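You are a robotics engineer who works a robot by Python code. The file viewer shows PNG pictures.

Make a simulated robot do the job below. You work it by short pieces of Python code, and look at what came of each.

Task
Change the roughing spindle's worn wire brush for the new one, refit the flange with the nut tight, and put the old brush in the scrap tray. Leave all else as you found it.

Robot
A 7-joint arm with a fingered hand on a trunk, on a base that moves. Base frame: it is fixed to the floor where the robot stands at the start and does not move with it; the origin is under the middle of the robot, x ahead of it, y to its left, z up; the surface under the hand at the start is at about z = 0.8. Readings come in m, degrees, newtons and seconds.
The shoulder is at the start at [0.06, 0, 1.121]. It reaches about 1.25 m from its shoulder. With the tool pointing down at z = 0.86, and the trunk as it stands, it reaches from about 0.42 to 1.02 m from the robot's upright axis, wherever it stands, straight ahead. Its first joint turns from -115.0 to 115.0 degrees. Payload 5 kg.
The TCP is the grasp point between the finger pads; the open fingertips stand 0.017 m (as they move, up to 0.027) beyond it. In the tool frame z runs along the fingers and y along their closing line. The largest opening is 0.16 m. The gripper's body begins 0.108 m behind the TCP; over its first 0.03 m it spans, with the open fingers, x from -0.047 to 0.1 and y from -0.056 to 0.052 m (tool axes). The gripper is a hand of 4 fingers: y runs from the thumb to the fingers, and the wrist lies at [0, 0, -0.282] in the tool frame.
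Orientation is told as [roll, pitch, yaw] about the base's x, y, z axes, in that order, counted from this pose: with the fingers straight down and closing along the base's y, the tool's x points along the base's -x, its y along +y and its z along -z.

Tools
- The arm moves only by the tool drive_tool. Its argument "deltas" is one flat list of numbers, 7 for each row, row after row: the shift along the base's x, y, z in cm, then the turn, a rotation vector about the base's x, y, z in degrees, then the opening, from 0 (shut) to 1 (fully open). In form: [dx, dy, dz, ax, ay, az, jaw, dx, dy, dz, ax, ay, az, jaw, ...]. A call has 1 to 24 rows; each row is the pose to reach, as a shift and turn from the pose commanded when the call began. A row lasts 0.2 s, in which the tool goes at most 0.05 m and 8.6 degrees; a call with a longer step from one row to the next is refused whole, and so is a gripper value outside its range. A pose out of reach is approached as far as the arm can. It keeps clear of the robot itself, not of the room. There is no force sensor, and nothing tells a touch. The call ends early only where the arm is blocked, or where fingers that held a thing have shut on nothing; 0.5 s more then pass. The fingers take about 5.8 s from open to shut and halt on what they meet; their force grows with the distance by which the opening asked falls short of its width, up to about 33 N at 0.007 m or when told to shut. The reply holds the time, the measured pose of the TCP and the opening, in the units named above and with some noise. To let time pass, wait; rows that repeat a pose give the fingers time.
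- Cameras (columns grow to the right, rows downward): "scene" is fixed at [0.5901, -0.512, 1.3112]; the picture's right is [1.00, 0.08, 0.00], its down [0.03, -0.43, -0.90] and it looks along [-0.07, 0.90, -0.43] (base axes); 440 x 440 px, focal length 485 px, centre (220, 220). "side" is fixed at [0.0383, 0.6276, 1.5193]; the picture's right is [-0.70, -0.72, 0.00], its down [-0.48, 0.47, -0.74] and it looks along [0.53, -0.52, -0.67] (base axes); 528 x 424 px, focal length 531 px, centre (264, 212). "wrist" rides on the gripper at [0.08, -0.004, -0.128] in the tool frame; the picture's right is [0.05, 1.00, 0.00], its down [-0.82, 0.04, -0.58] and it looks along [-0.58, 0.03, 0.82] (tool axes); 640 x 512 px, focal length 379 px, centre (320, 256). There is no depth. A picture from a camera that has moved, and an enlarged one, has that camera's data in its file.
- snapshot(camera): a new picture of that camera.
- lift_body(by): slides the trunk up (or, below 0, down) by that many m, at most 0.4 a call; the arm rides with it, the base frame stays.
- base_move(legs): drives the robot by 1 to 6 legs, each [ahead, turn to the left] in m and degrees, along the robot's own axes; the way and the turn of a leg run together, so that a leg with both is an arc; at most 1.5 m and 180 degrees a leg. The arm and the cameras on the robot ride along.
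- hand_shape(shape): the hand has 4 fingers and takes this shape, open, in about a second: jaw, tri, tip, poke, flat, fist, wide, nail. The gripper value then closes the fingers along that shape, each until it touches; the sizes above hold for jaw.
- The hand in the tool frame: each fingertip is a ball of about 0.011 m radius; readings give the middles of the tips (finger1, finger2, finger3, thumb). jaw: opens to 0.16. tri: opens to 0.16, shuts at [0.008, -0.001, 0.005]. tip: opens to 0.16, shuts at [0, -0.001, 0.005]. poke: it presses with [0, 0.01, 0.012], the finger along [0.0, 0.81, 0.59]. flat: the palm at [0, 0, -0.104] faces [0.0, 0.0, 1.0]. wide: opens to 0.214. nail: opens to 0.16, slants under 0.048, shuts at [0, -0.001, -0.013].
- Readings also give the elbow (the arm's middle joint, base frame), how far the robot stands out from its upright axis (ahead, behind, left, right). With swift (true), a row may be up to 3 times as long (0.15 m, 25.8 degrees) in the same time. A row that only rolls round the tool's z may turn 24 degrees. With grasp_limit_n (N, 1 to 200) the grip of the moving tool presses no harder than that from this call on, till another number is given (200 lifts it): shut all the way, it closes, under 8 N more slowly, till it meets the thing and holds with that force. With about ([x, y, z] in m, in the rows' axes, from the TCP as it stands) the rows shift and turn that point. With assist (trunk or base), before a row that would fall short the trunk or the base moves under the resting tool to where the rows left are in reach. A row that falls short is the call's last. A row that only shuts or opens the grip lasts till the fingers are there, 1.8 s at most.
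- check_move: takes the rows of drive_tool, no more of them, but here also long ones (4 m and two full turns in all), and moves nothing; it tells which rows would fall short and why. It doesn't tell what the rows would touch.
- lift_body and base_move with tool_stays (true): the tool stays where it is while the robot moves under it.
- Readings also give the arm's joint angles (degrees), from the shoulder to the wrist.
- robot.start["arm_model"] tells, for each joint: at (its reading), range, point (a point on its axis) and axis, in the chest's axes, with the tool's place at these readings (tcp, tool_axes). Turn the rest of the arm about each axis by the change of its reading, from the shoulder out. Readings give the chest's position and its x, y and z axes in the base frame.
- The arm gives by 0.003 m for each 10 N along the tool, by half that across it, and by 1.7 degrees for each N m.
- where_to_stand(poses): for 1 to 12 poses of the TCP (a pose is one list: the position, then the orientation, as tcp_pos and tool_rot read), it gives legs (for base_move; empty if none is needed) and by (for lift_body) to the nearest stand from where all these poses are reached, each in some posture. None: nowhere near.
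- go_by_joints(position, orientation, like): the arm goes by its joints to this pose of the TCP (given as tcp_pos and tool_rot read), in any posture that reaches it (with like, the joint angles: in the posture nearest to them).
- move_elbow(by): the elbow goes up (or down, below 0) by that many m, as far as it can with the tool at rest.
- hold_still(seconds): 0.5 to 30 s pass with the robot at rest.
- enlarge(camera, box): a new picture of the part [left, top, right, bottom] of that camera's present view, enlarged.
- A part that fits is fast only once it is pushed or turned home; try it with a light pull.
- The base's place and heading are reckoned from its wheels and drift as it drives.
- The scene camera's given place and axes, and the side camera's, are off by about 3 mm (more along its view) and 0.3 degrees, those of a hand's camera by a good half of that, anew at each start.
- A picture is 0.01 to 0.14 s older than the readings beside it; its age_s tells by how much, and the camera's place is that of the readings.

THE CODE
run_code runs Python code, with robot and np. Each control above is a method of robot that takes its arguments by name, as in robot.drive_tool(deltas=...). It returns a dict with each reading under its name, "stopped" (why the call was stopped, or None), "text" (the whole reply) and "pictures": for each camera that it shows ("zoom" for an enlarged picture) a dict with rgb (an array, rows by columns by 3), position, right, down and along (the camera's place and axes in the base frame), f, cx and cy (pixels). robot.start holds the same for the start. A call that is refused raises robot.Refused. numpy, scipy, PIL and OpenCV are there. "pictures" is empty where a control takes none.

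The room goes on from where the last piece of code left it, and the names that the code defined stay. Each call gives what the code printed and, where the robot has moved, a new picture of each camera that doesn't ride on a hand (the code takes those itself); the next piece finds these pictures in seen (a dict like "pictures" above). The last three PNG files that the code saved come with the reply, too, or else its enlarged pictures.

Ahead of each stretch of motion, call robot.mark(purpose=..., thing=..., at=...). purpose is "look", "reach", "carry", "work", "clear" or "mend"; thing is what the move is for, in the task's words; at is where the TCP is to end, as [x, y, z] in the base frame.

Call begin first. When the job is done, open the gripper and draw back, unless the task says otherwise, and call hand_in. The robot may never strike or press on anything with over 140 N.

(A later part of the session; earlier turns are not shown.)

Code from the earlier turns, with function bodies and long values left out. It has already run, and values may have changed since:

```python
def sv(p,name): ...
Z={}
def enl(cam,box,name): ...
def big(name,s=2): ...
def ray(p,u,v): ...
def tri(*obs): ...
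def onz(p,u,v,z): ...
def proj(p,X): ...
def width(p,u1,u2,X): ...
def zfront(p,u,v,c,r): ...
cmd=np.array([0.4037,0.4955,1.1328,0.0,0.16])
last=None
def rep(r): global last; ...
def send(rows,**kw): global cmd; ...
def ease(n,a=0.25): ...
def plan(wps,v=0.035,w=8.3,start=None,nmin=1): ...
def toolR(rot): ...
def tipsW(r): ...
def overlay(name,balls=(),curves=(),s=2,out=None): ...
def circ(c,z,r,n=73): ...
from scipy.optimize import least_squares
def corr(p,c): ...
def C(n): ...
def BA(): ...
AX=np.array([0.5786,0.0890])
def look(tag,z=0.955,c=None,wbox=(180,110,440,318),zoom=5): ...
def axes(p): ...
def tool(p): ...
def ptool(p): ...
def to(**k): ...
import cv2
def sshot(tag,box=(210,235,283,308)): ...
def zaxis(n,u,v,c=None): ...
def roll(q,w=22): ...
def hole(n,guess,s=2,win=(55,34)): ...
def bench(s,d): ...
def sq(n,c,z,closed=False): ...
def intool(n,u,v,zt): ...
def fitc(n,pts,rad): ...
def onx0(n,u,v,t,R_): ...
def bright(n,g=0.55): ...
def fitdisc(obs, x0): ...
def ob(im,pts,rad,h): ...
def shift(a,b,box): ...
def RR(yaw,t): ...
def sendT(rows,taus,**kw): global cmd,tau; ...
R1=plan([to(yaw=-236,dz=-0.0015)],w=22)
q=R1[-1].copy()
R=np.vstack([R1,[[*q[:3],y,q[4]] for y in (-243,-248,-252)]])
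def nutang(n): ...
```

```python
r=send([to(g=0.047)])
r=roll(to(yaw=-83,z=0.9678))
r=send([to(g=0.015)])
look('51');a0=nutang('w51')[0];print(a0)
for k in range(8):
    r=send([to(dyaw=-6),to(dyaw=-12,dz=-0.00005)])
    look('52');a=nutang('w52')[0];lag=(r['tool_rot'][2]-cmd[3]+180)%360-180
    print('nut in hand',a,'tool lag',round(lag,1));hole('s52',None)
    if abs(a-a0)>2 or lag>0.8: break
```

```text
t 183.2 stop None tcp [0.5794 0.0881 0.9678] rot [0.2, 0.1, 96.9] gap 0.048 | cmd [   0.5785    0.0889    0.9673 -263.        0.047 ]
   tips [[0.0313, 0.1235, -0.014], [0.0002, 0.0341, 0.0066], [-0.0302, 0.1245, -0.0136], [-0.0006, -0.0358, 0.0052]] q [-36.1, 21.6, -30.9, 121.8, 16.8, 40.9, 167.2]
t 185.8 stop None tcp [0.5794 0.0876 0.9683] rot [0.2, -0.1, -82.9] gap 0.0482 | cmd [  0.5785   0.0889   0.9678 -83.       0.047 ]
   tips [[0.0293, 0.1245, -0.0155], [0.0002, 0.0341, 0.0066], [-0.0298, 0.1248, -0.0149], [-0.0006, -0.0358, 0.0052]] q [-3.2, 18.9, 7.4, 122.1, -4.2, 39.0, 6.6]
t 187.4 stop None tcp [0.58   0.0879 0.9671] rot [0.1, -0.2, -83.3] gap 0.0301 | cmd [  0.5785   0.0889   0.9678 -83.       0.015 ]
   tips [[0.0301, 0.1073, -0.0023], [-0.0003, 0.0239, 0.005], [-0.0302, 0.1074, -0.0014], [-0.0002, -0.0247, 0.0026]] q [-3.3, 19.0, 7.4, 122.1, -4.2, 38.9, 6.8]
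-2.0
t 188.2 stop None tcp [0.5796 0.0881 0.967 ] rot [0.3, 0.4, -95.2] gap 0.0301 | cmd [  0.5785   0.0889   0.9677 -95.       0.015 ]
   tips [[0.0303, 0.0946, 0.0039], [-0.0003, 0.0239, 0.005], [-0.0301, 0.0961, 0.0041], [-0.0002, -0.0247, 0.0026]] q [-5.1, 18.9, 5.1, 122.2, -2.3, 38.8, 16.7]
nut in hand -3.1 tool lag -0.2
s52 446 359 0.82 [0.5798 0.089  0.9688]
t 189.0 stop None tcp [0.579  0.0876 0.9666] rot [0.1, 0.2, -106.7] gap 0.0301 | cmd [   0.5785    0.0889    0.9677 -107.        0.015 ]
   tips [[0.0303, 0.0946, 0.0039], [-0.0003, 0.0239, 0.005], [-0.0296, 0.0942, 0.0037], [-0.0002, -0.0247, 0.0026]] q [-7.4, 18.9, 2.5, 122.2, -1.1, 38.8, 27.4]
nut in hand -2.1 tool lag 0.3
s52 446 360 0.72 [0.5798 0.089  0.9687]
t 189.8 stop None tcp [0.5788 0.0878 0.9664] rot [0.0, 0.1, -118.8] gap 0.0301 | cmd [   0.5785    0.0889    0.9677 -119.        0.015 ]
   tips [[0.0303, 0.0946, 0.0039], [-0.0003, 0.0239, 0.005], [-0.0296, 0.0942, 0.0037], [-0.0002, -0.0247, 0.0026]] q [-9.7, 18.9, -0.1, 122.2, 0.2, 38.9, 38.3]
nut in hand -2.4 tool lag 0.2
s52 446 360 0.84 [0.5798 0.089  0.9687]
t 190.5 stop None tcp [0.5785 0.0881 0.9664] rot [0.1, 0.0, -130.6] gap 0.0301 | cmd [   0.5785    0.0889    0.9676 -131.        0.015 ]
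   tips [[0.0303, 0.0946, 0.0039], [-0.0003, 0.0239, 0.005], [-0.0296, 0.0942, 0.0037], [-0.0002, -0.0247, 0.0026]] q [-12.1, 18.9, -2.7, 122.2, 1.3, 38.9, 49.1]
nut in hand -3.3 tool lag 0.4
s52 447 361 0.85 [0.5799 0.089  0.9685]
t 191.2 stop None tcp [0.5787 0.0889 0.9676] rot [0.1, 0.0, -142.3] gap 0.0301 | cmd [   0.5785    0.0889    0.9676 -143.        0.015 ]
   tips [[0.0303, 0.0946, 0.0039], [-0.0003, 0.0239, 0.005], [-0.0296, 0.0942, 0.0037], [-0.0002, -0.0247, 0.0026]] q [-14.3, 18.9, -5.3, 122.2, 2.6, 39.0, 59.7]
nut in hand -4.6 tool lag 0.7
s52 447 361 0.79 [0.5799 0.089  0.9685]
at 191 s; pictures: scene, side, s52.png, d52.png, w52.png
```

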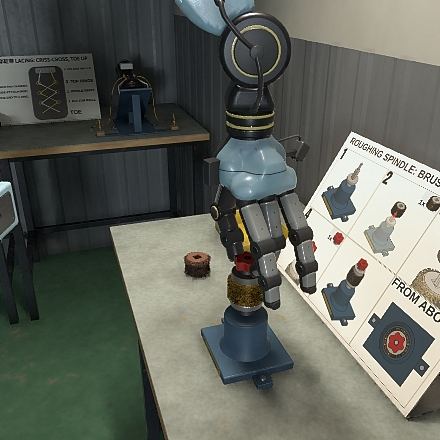

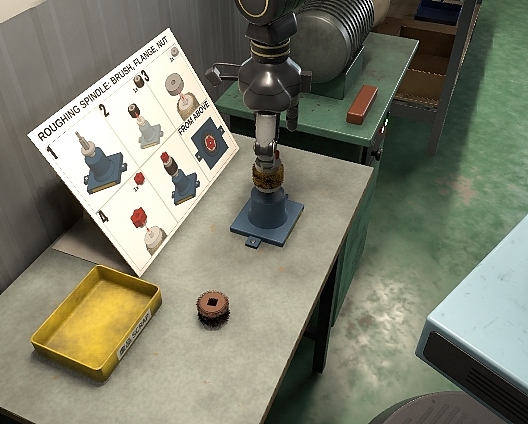

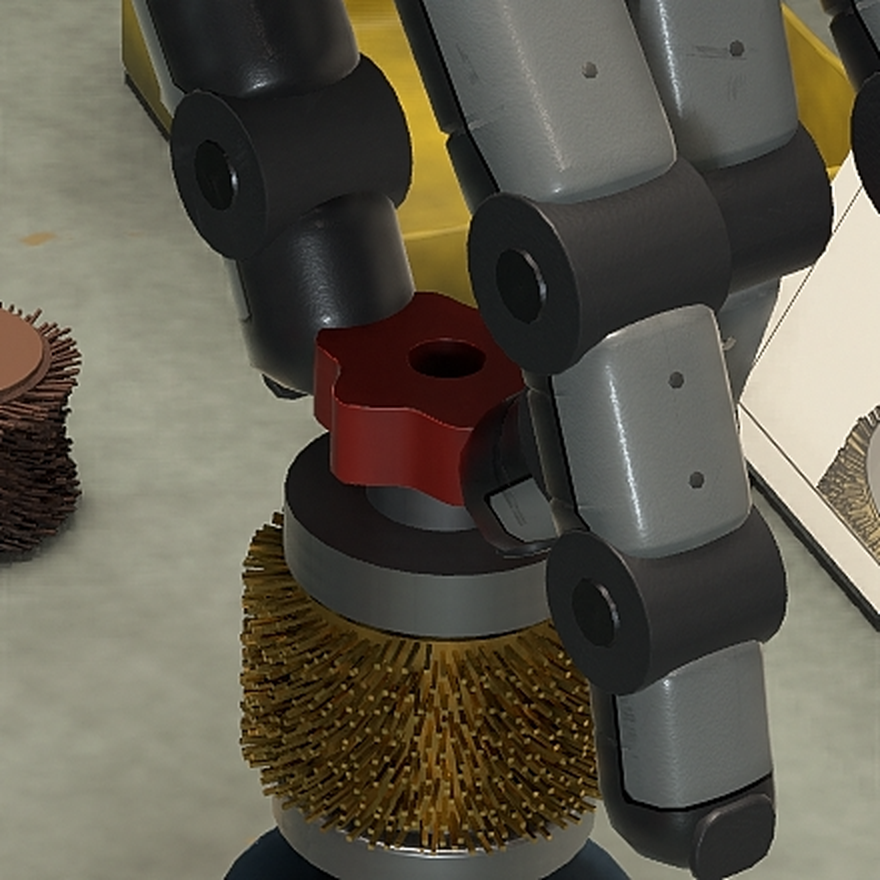

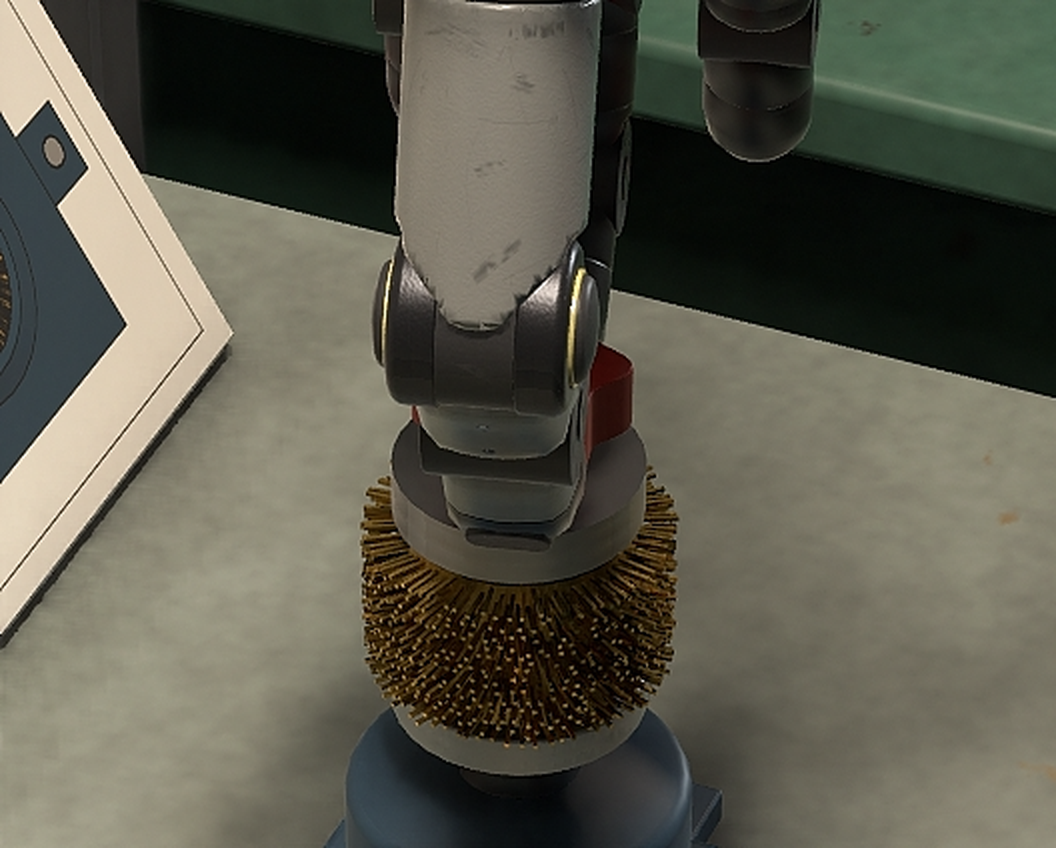

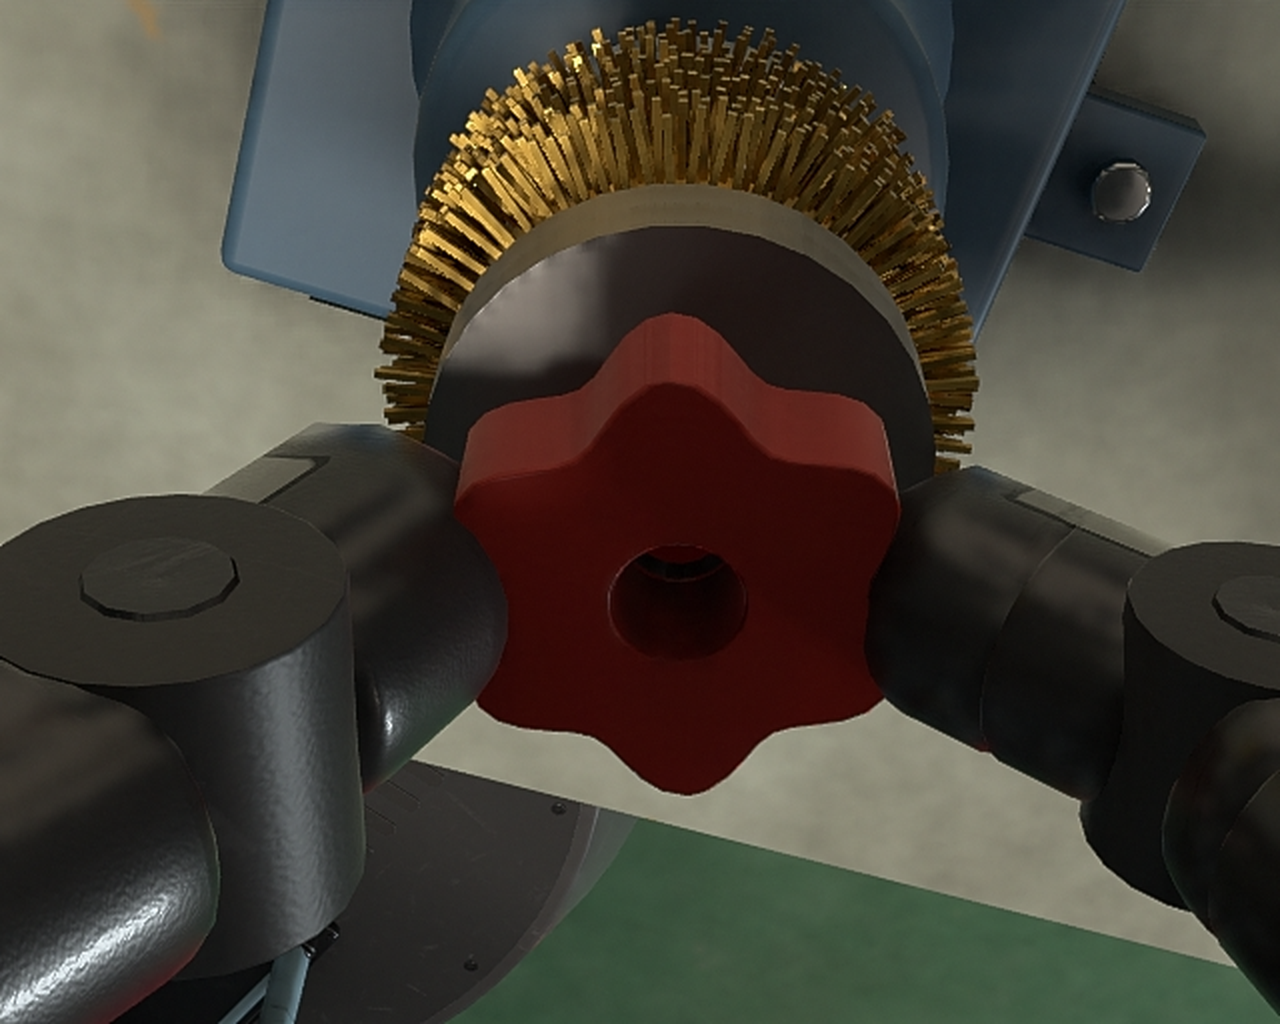

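```python
print(nutang('w51'),nutang('w52'))
prev=last['tool_rot'][2]-nutang('w52')[0]
for k in range(4):
    r=send([to(dyaw=-3),to(dyaw=-6)])
    look('53');a,c_=nutang('w53');lag=(r['tool_rot'][2]-cmd[3]+180)%360-180
    now=r['tool_rot'][2]-a
    print('nut in hand',a,c_,'tool lag',round(lag,1),'nut advanced',round(prev-now,1))
    adv=prev-now;prev=now
    if adv<2.5 or lag>1.8: break
```

```text
(-2.0, array([ 0.0066, -0.0036])) (-4.6, array([ 0.0037, -0.0002]))
t 191.8 stop None tcp [0.5787 0.0891 0.9675] rot [0.1, -0.1, -148.1] gap 0.0301 | cmd [   0.5785    0.0889    0.9676 -149.        0.015 ]
   tips [[0.0303, 0.0946, 0.0039], [-0.0003, 0.0239, 0.005], [-0.0296, 0.0942, 0.0037], [-0.0002, -0.0247, 0.0026]] q [-15.4, 19.0, -6.5, 122.1, 3.2, 39.1, 64.7]
nut in hand -5.2 [ 0.0035 -0.0002] tool lag 0.9 nut advanced 5.2
t 192.6 stop None tcp [0.5787 0.0893 0.9674] rot [0.1, -0.2, -153.8] gap 0.0301 | cmd [   0.5785    0.0889    0.9676 -155.        0.015 ]
   tips [[0.0303, 0.0946, 0.0039], [-0.0003, 0.0239, 0.005], [-0.0296, 0.0942, 0.0037], [-0.0002, -0.0247, 0.0026]] q [-16.6, 19.1, -7.8, 122.0, 3.8, 39.3, 70.1]
nut in hand -6.1 [ 0.0034 -0.0002] tool lag 1.2 nut advanced 4.8
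t 193.2 stop None tcp [0.5782 0.0901 0.9664] rot [0.2, -0.4, -159.6] gap 0.0301 | cmd [   0.5785    0.0889    0.9676 -161.        0.015 ]
   tips [[0.0303, 0.0946, 0.0039], [-0.0003, 0.0239, 0.005], [-0.0296, 0.0942, 0.0037], [-0.0002, -0.0247, 0.0026]] q [-17.7, 19.1, -9.1, 122.0, 4.4, 39.4, 75.3]
nut in hand -7.7 [ 0.0034 -0.0003] tool lag 1.4 nut advanced 4.2
t 193.9 stop None tcp [0.5785 0.0904 0.9663] rot [0.2, -0.2, -165.3] gap 0.0301 | cmd [   0.5785    0.0889    0.9676 -167.        0.015 ]
   tips [[0.0303, 0.0946, 0.0039], [-0.0003, 0.0239, 0.005], [-0.0296, 0.0942, 0.0037], [-0.0002, -0.0247, 0.0026]] q [-18.7, 19.2, -10.3, 122.0, 5.1, 39.4, 80.4]
nut in hand -9.6 [ 0.0029 -0.0004] tool lag 1.7 nut advanced 3.8
at 194 s; pictures: scene, side, s53.png, d53.png, w53.png
```

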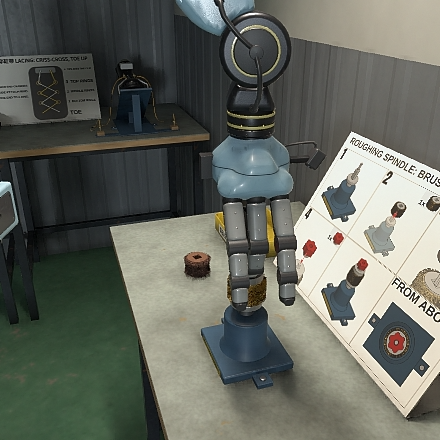

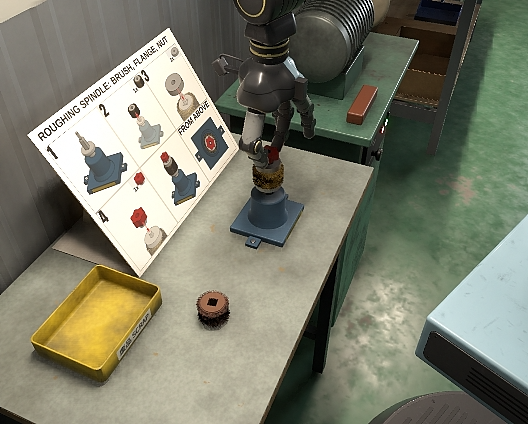

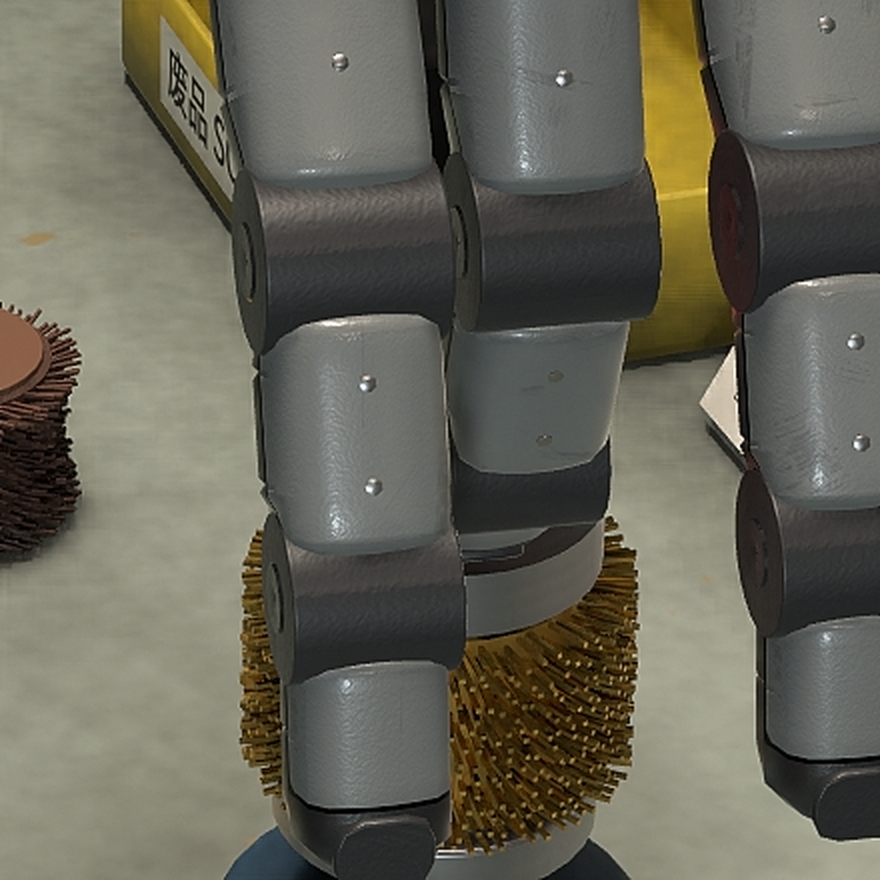

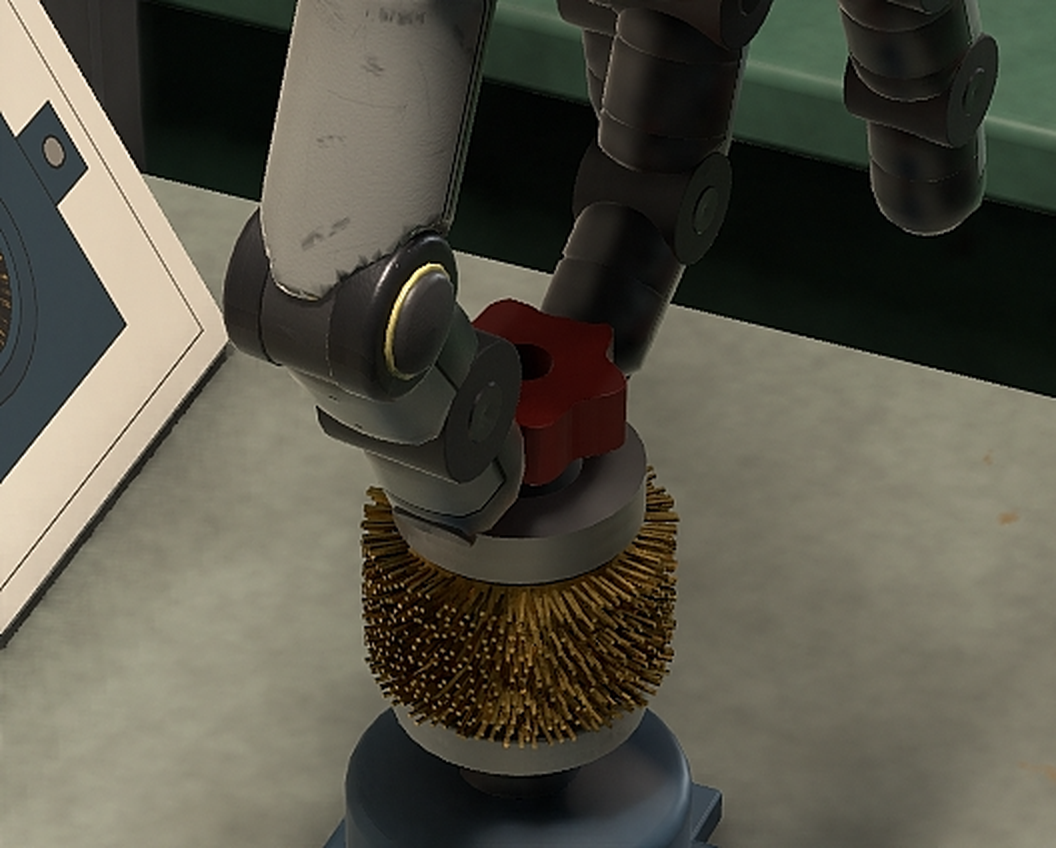

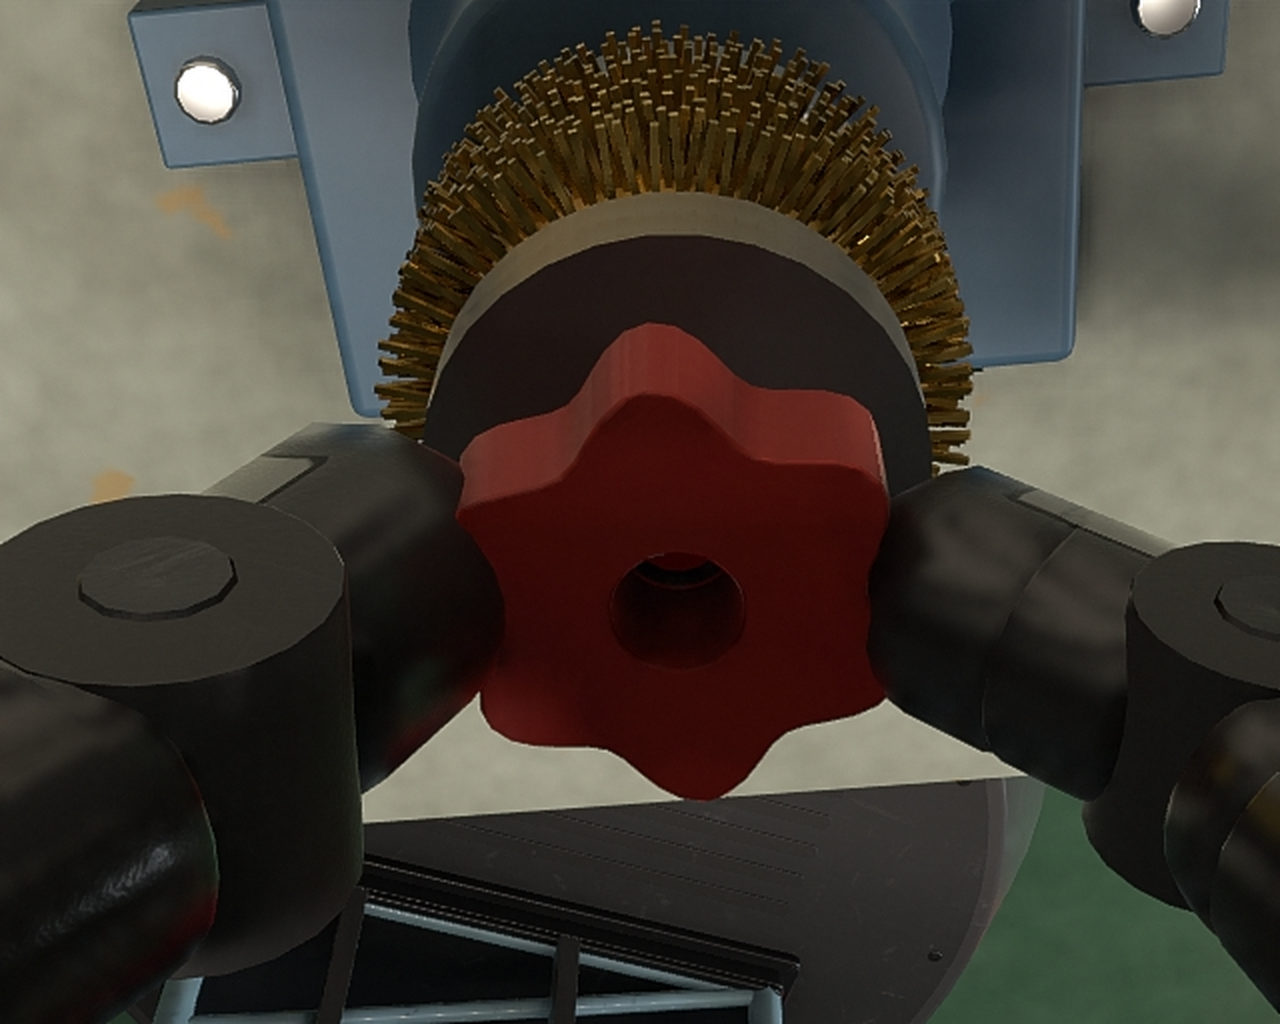

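```python
r=send([to(dyaw=-4),to(dyaw=-8),to(dyaw=-11)])
look('54');a,c_=nutang('w54');lag=(r['tool_rot'][2]-cmd[3]+180)%360-180
now=r['tool_rot'][2]-a
print('nut in hand',a,c_,'tool lag',round(lag,1),'nut advanced',round(prev-now,1))
```

```text
t 194.9 stop None tcp [0.58   0.0905 0.9668] rot [0.1, -0.1, -176.0] gap 0.0304 | cmd [   0.5785    0.0889    0.9676 -178.        0.015 ]
   tips [[0.0303, 0.0946, 0.0039], [-0.0003, 0.0239, 0.005], [-0.0296, 0.0942, 0.0037], [-0.0002, -0.0263, 0.0024]] q [-20.7, 19.4, -12.6, 121.9, 6.4, 39.4, 89.9]
nut in hand -10.5 [ 0.002  -0.0019] tool lag 2.0 nut advanced 9.8
at 195 s; pictures: scene, side, s54.png, d54.png, w54.png
```

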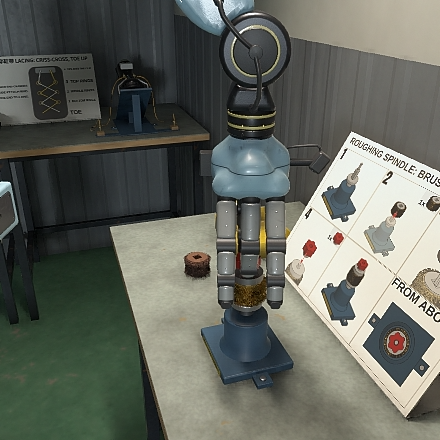

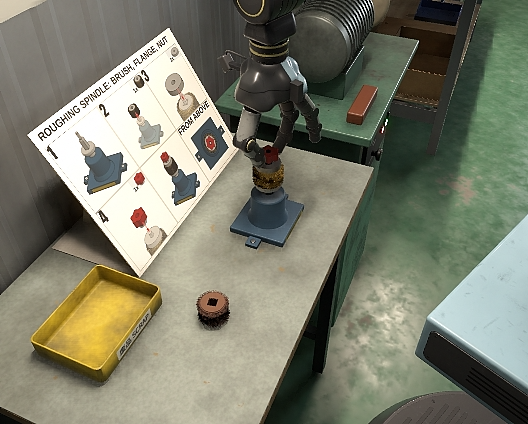

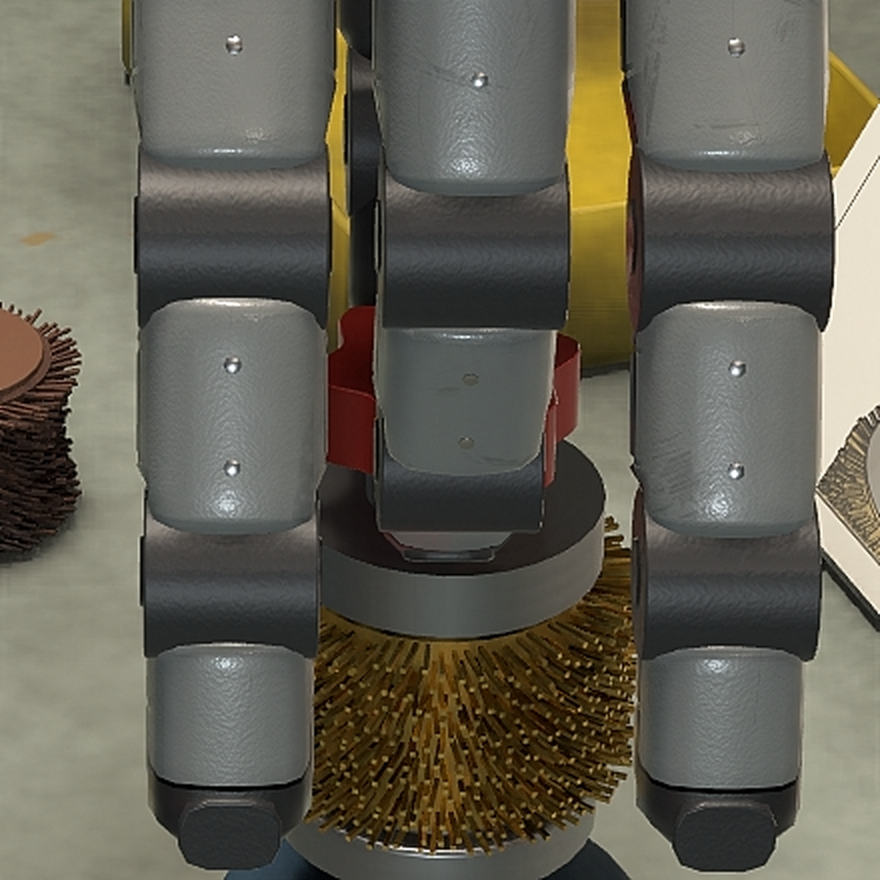

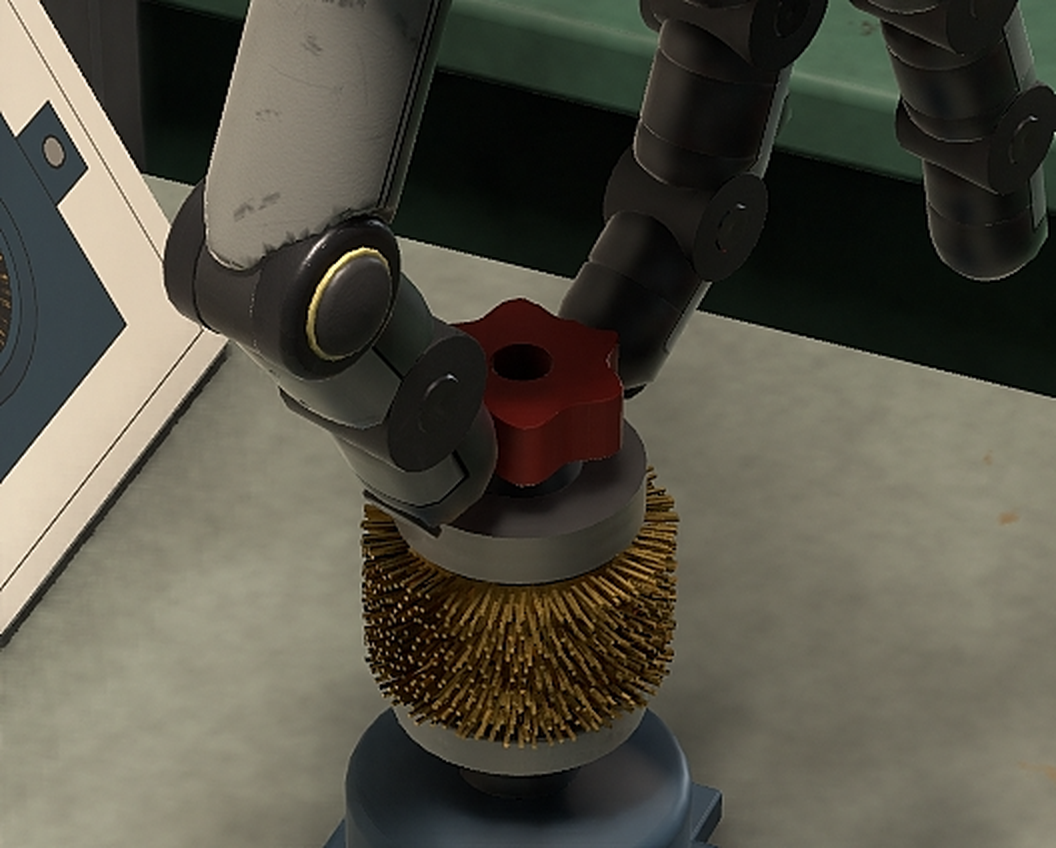

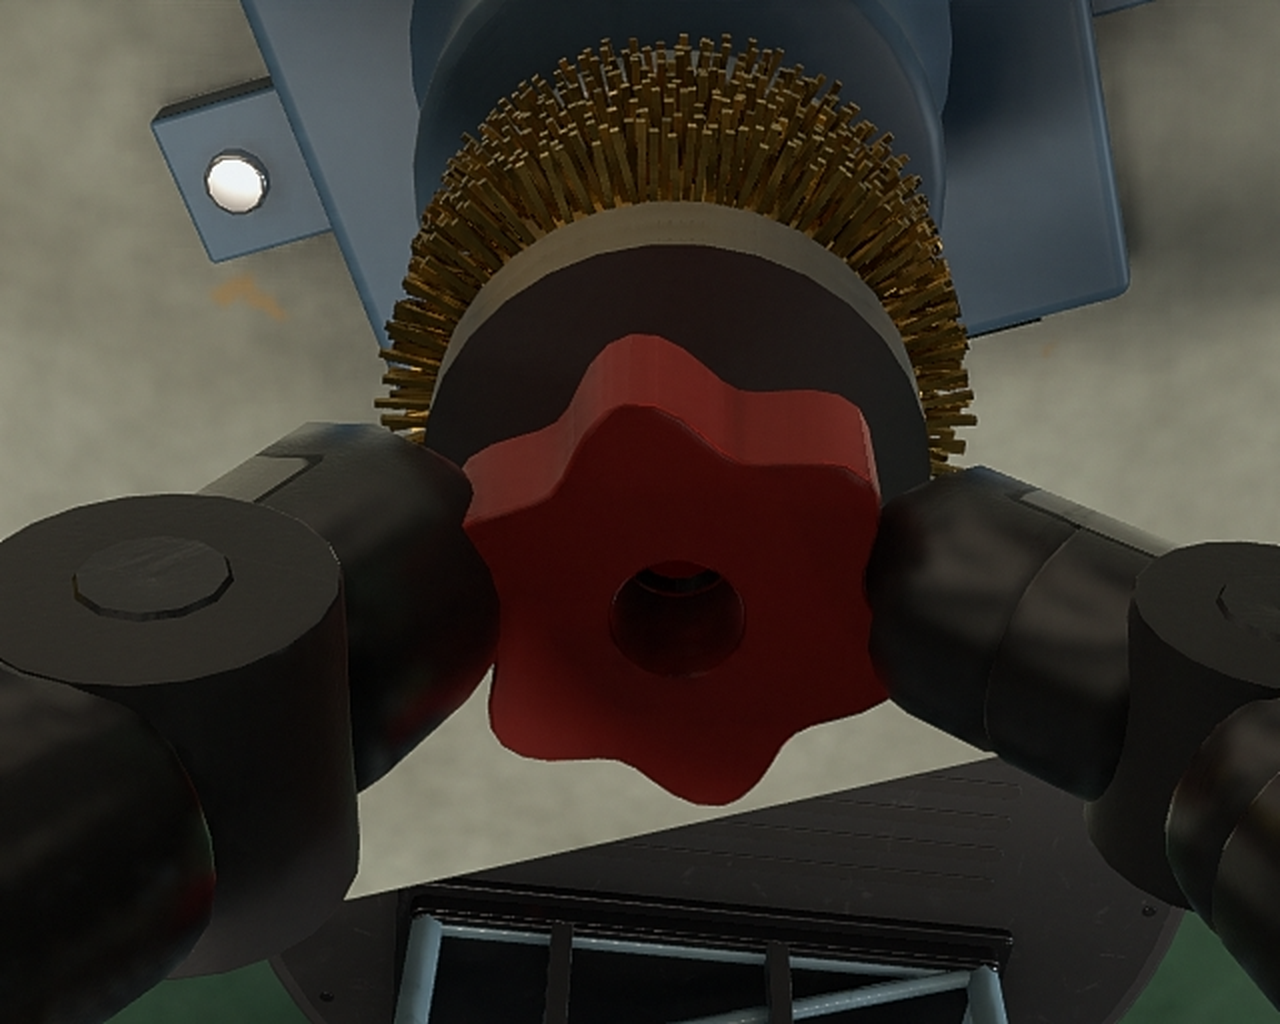

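```python
ov=onz(C('s43'),573/2,539/2,0.8368);print(ov)
OB=ov[:2]+[-0.001,0.0005]
robot.mark(purpose='clear',thing='nut',at=[*AX,1.015])
r=send([to(g=0.05)])
look('55');print(nutang('w55'))
r=send(plan([to(z=0.995),to(z=1.015,dx=-0.008,dy=0.018,g=0.06)],v=0.025))
robot.mark(purpose='reach',thing='old brush',at=[*OB,0.828])
rep(robot.hand_shape(shape='jaw'));cmd[4]=0.16
p0=cmd[:2].copy()
R=plan([[*(p0+(OB-p0)*.5),1.0,-168,.078],[*(p0+(OB-p0)*.95),0.925,-159,.078],[*OB,0.87,-158,.078],[*OB,0.828,-158,.078]],v=0.028);R[:,4]=0.078
r=send(R)
look('56',z=0.825,c=OB)
look('57',z=0.935,zoom=6);big('w56');big('s57');big('d57')
```

```text
[0.4774 0.3148 0.8368]
t 196.3 stop None tcp [0.5799 0.0876 0.9688] rot [0.1, -0.1, -177.9] gap 0.0514 | cmd [   0.5785    0.0889    0.9676 -178.        0.05  ]
   tips [[0.03, 0.1203, -0.0099], [0.0002, 0.0345, 0.0061], [-0.0301, 0.1217, -0.0114], [-0.0006, -0.0377, 0.0045]] q [-20.9, 19.4, -13.0, 121.8, 6.6, 39.6, 91.4]
(-16.8, array([ 0.0021, -0.0021]))
t 197.4 stop None tcp [0.5721 0.1065 1.0149] rot [0.2, -0.1, -177.9] gap 0.0596 | cmd [   0.5705    0.1069    1.015  -178.        0.06  ]
   tips [[0.0305, 0.1225, -0.0126], [-0.0002, 0.0399, 0.0061], [-0.0304, 0.1244, -0.0159], [0.0003, -0.0417, 0.0039]] q [-23.6, 14.9, -13.4, 120.5, 4.6, 45.1, 95.2]
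t 198.3 stop None tcp [0.5719 0.1064 1.0149] rot [0.1, -0.1, -177.8] gap 0.1598 | cmd [   0.5705    0.1069    1.015  -178.        0.06  ]
   tips [[0.03, 0.0943, 0.0056], [-0.0005, 0.0884, 0.0068], [-0.0304, 0.0916, 0.0057], [-0.0005, -0.0897, 0.0058]] q [-23.5, 15.0, -13.4, 120.5, 4.7, 45.2, 95.1]
t 201.6 stop None tcp [0.4786 0.3159 0.8285] rot [0.0, 0.0, -158.0] gap 0.0786 | cmd [   0.4764    0.3153    0.828  -158.        0.078 ]
   tips [[0.0301, 0.0517, 0.0064], [0.0001, 0.0501, 0.0066], [-0.0304, 0.0482, 0.0058], [-0.0001, -0.0519, 0.0039]] q [-38.3, 32.6, -1.6, 124.6, 2.3, 22.8, 102.8]
at 202 s; pictures: scene, side, w56.png, s57.png, d57.png
```

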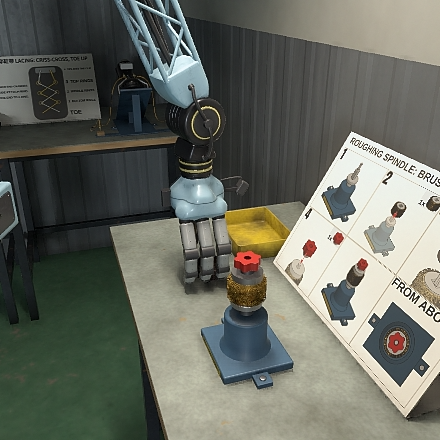

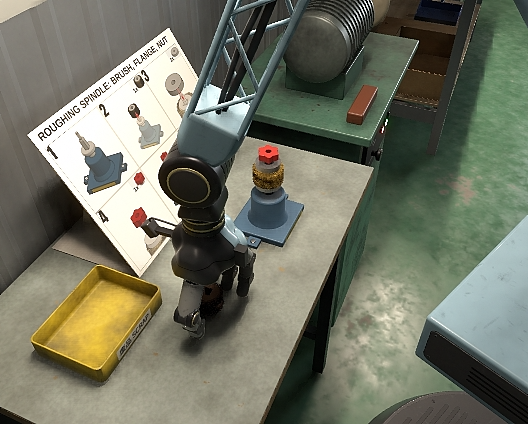

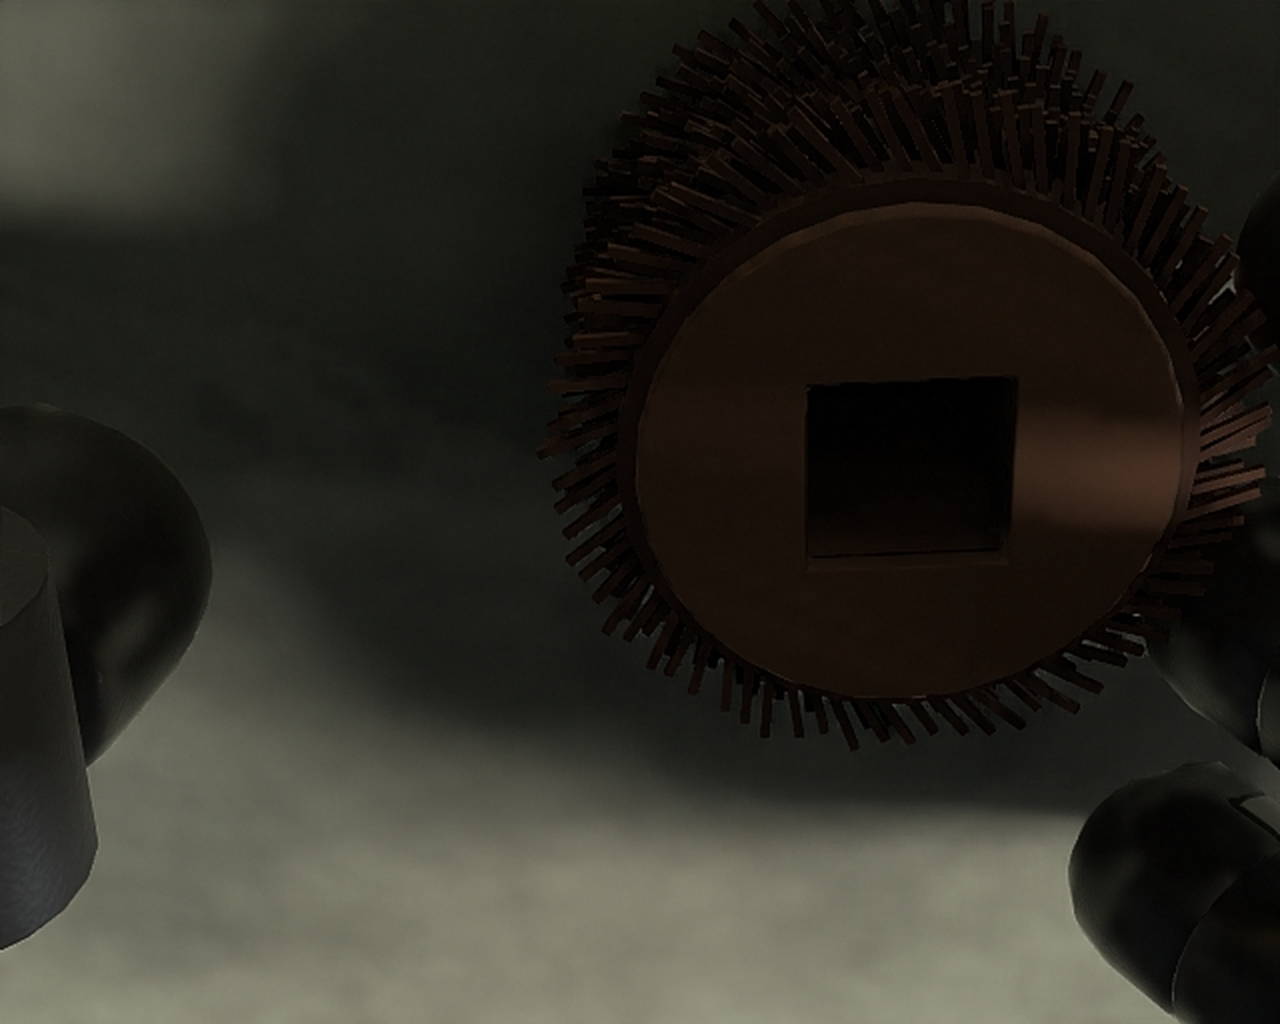

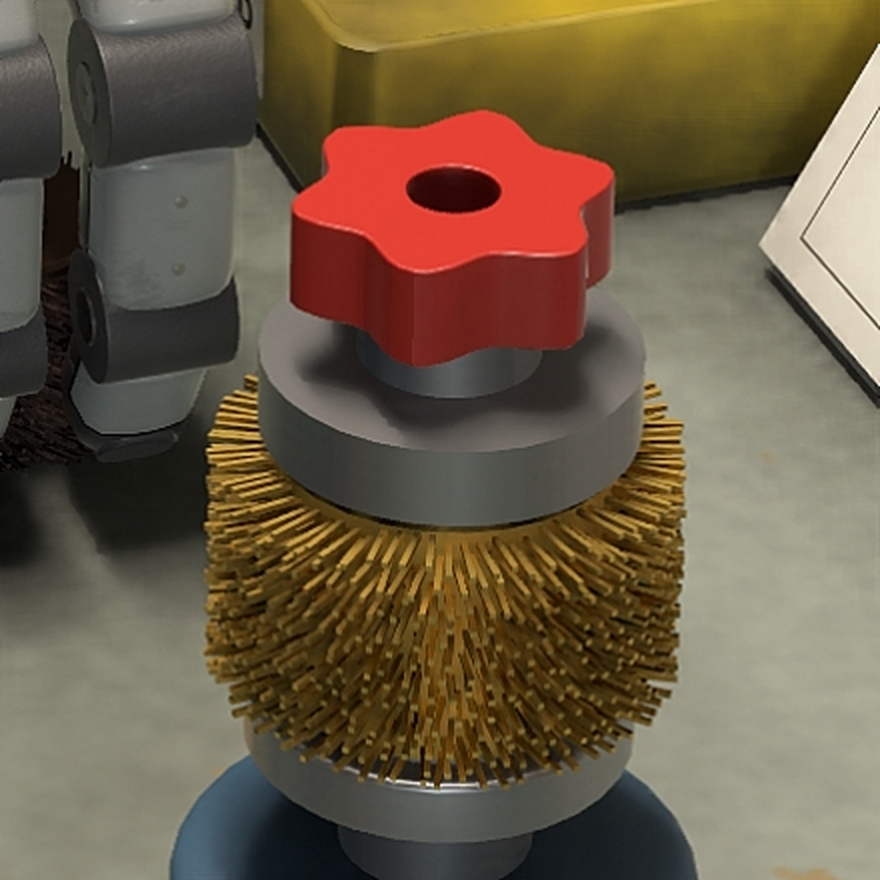

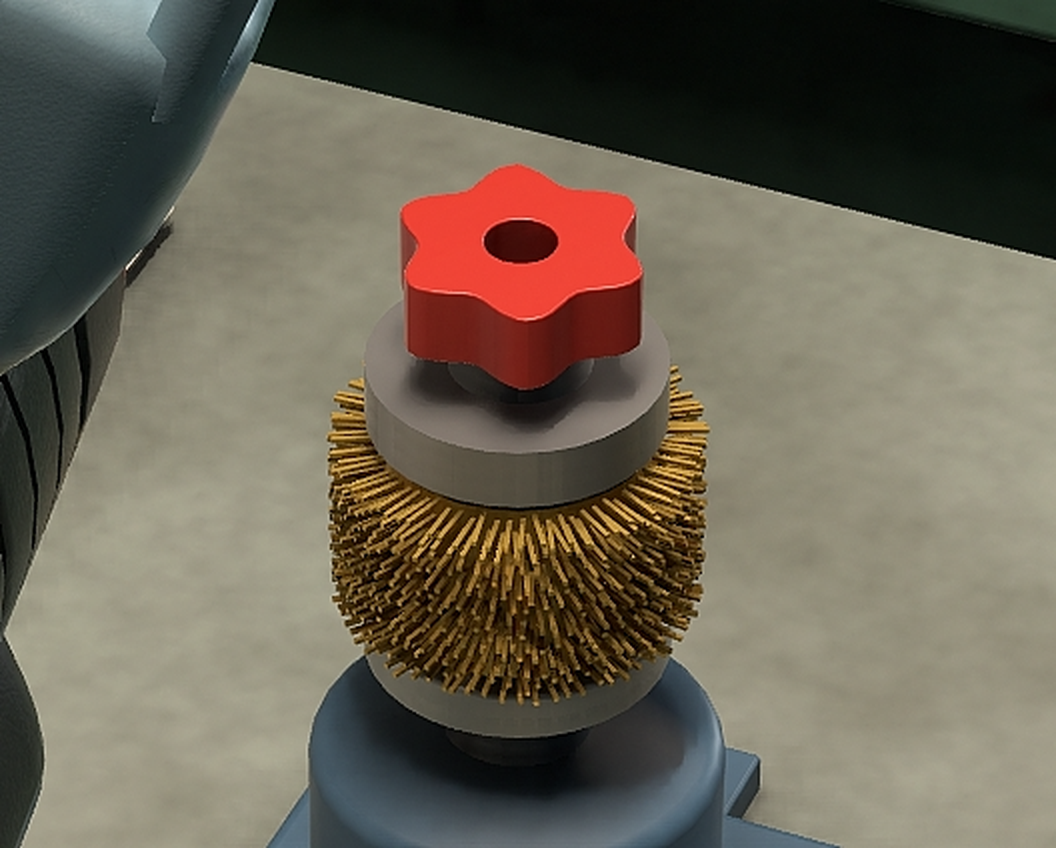

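```python
look('58',z=0.825,c=OB,wbox=(160,20,560,340),zoom=4)
for n in ('s58','d58','w58'): bright(n)
print(R[:,:4])
```

```text
[[   0.5662    0.1165    1.0149 -177.0789]
 [   0.5571    0.1367    1.0136 -175.1482]
 [   0.5455    0.1624    1.0104 -172.6745]
 [   0.5343    0.1871    1.0057 -170.3044]
 [   0.5237    0.2106    1.0002 -168.056 ]
 [   0.5129    0.2346    0.9911 -165.7489]
 [   0.5017    0.2594    0.9765 -163.3695]
 [   0.4915    0.2818    0.958  -161.2162]
 [   0.4839    0.2988    0.9374 -159.5875]
 [   0.4797    0.3081    0.9152 -158.6942]
 [   0.477     0.3141    0.887  -158.1181]
 [   0.4764    0.3153    0.8587 -158.    ]
 [   0.4764    0.3153    0.8378 -158.    ]
 [   0.4764    0.3153    0.828  -158.    ]]
at 202 s; pictures: s58.png, d58.png, w58.png
```

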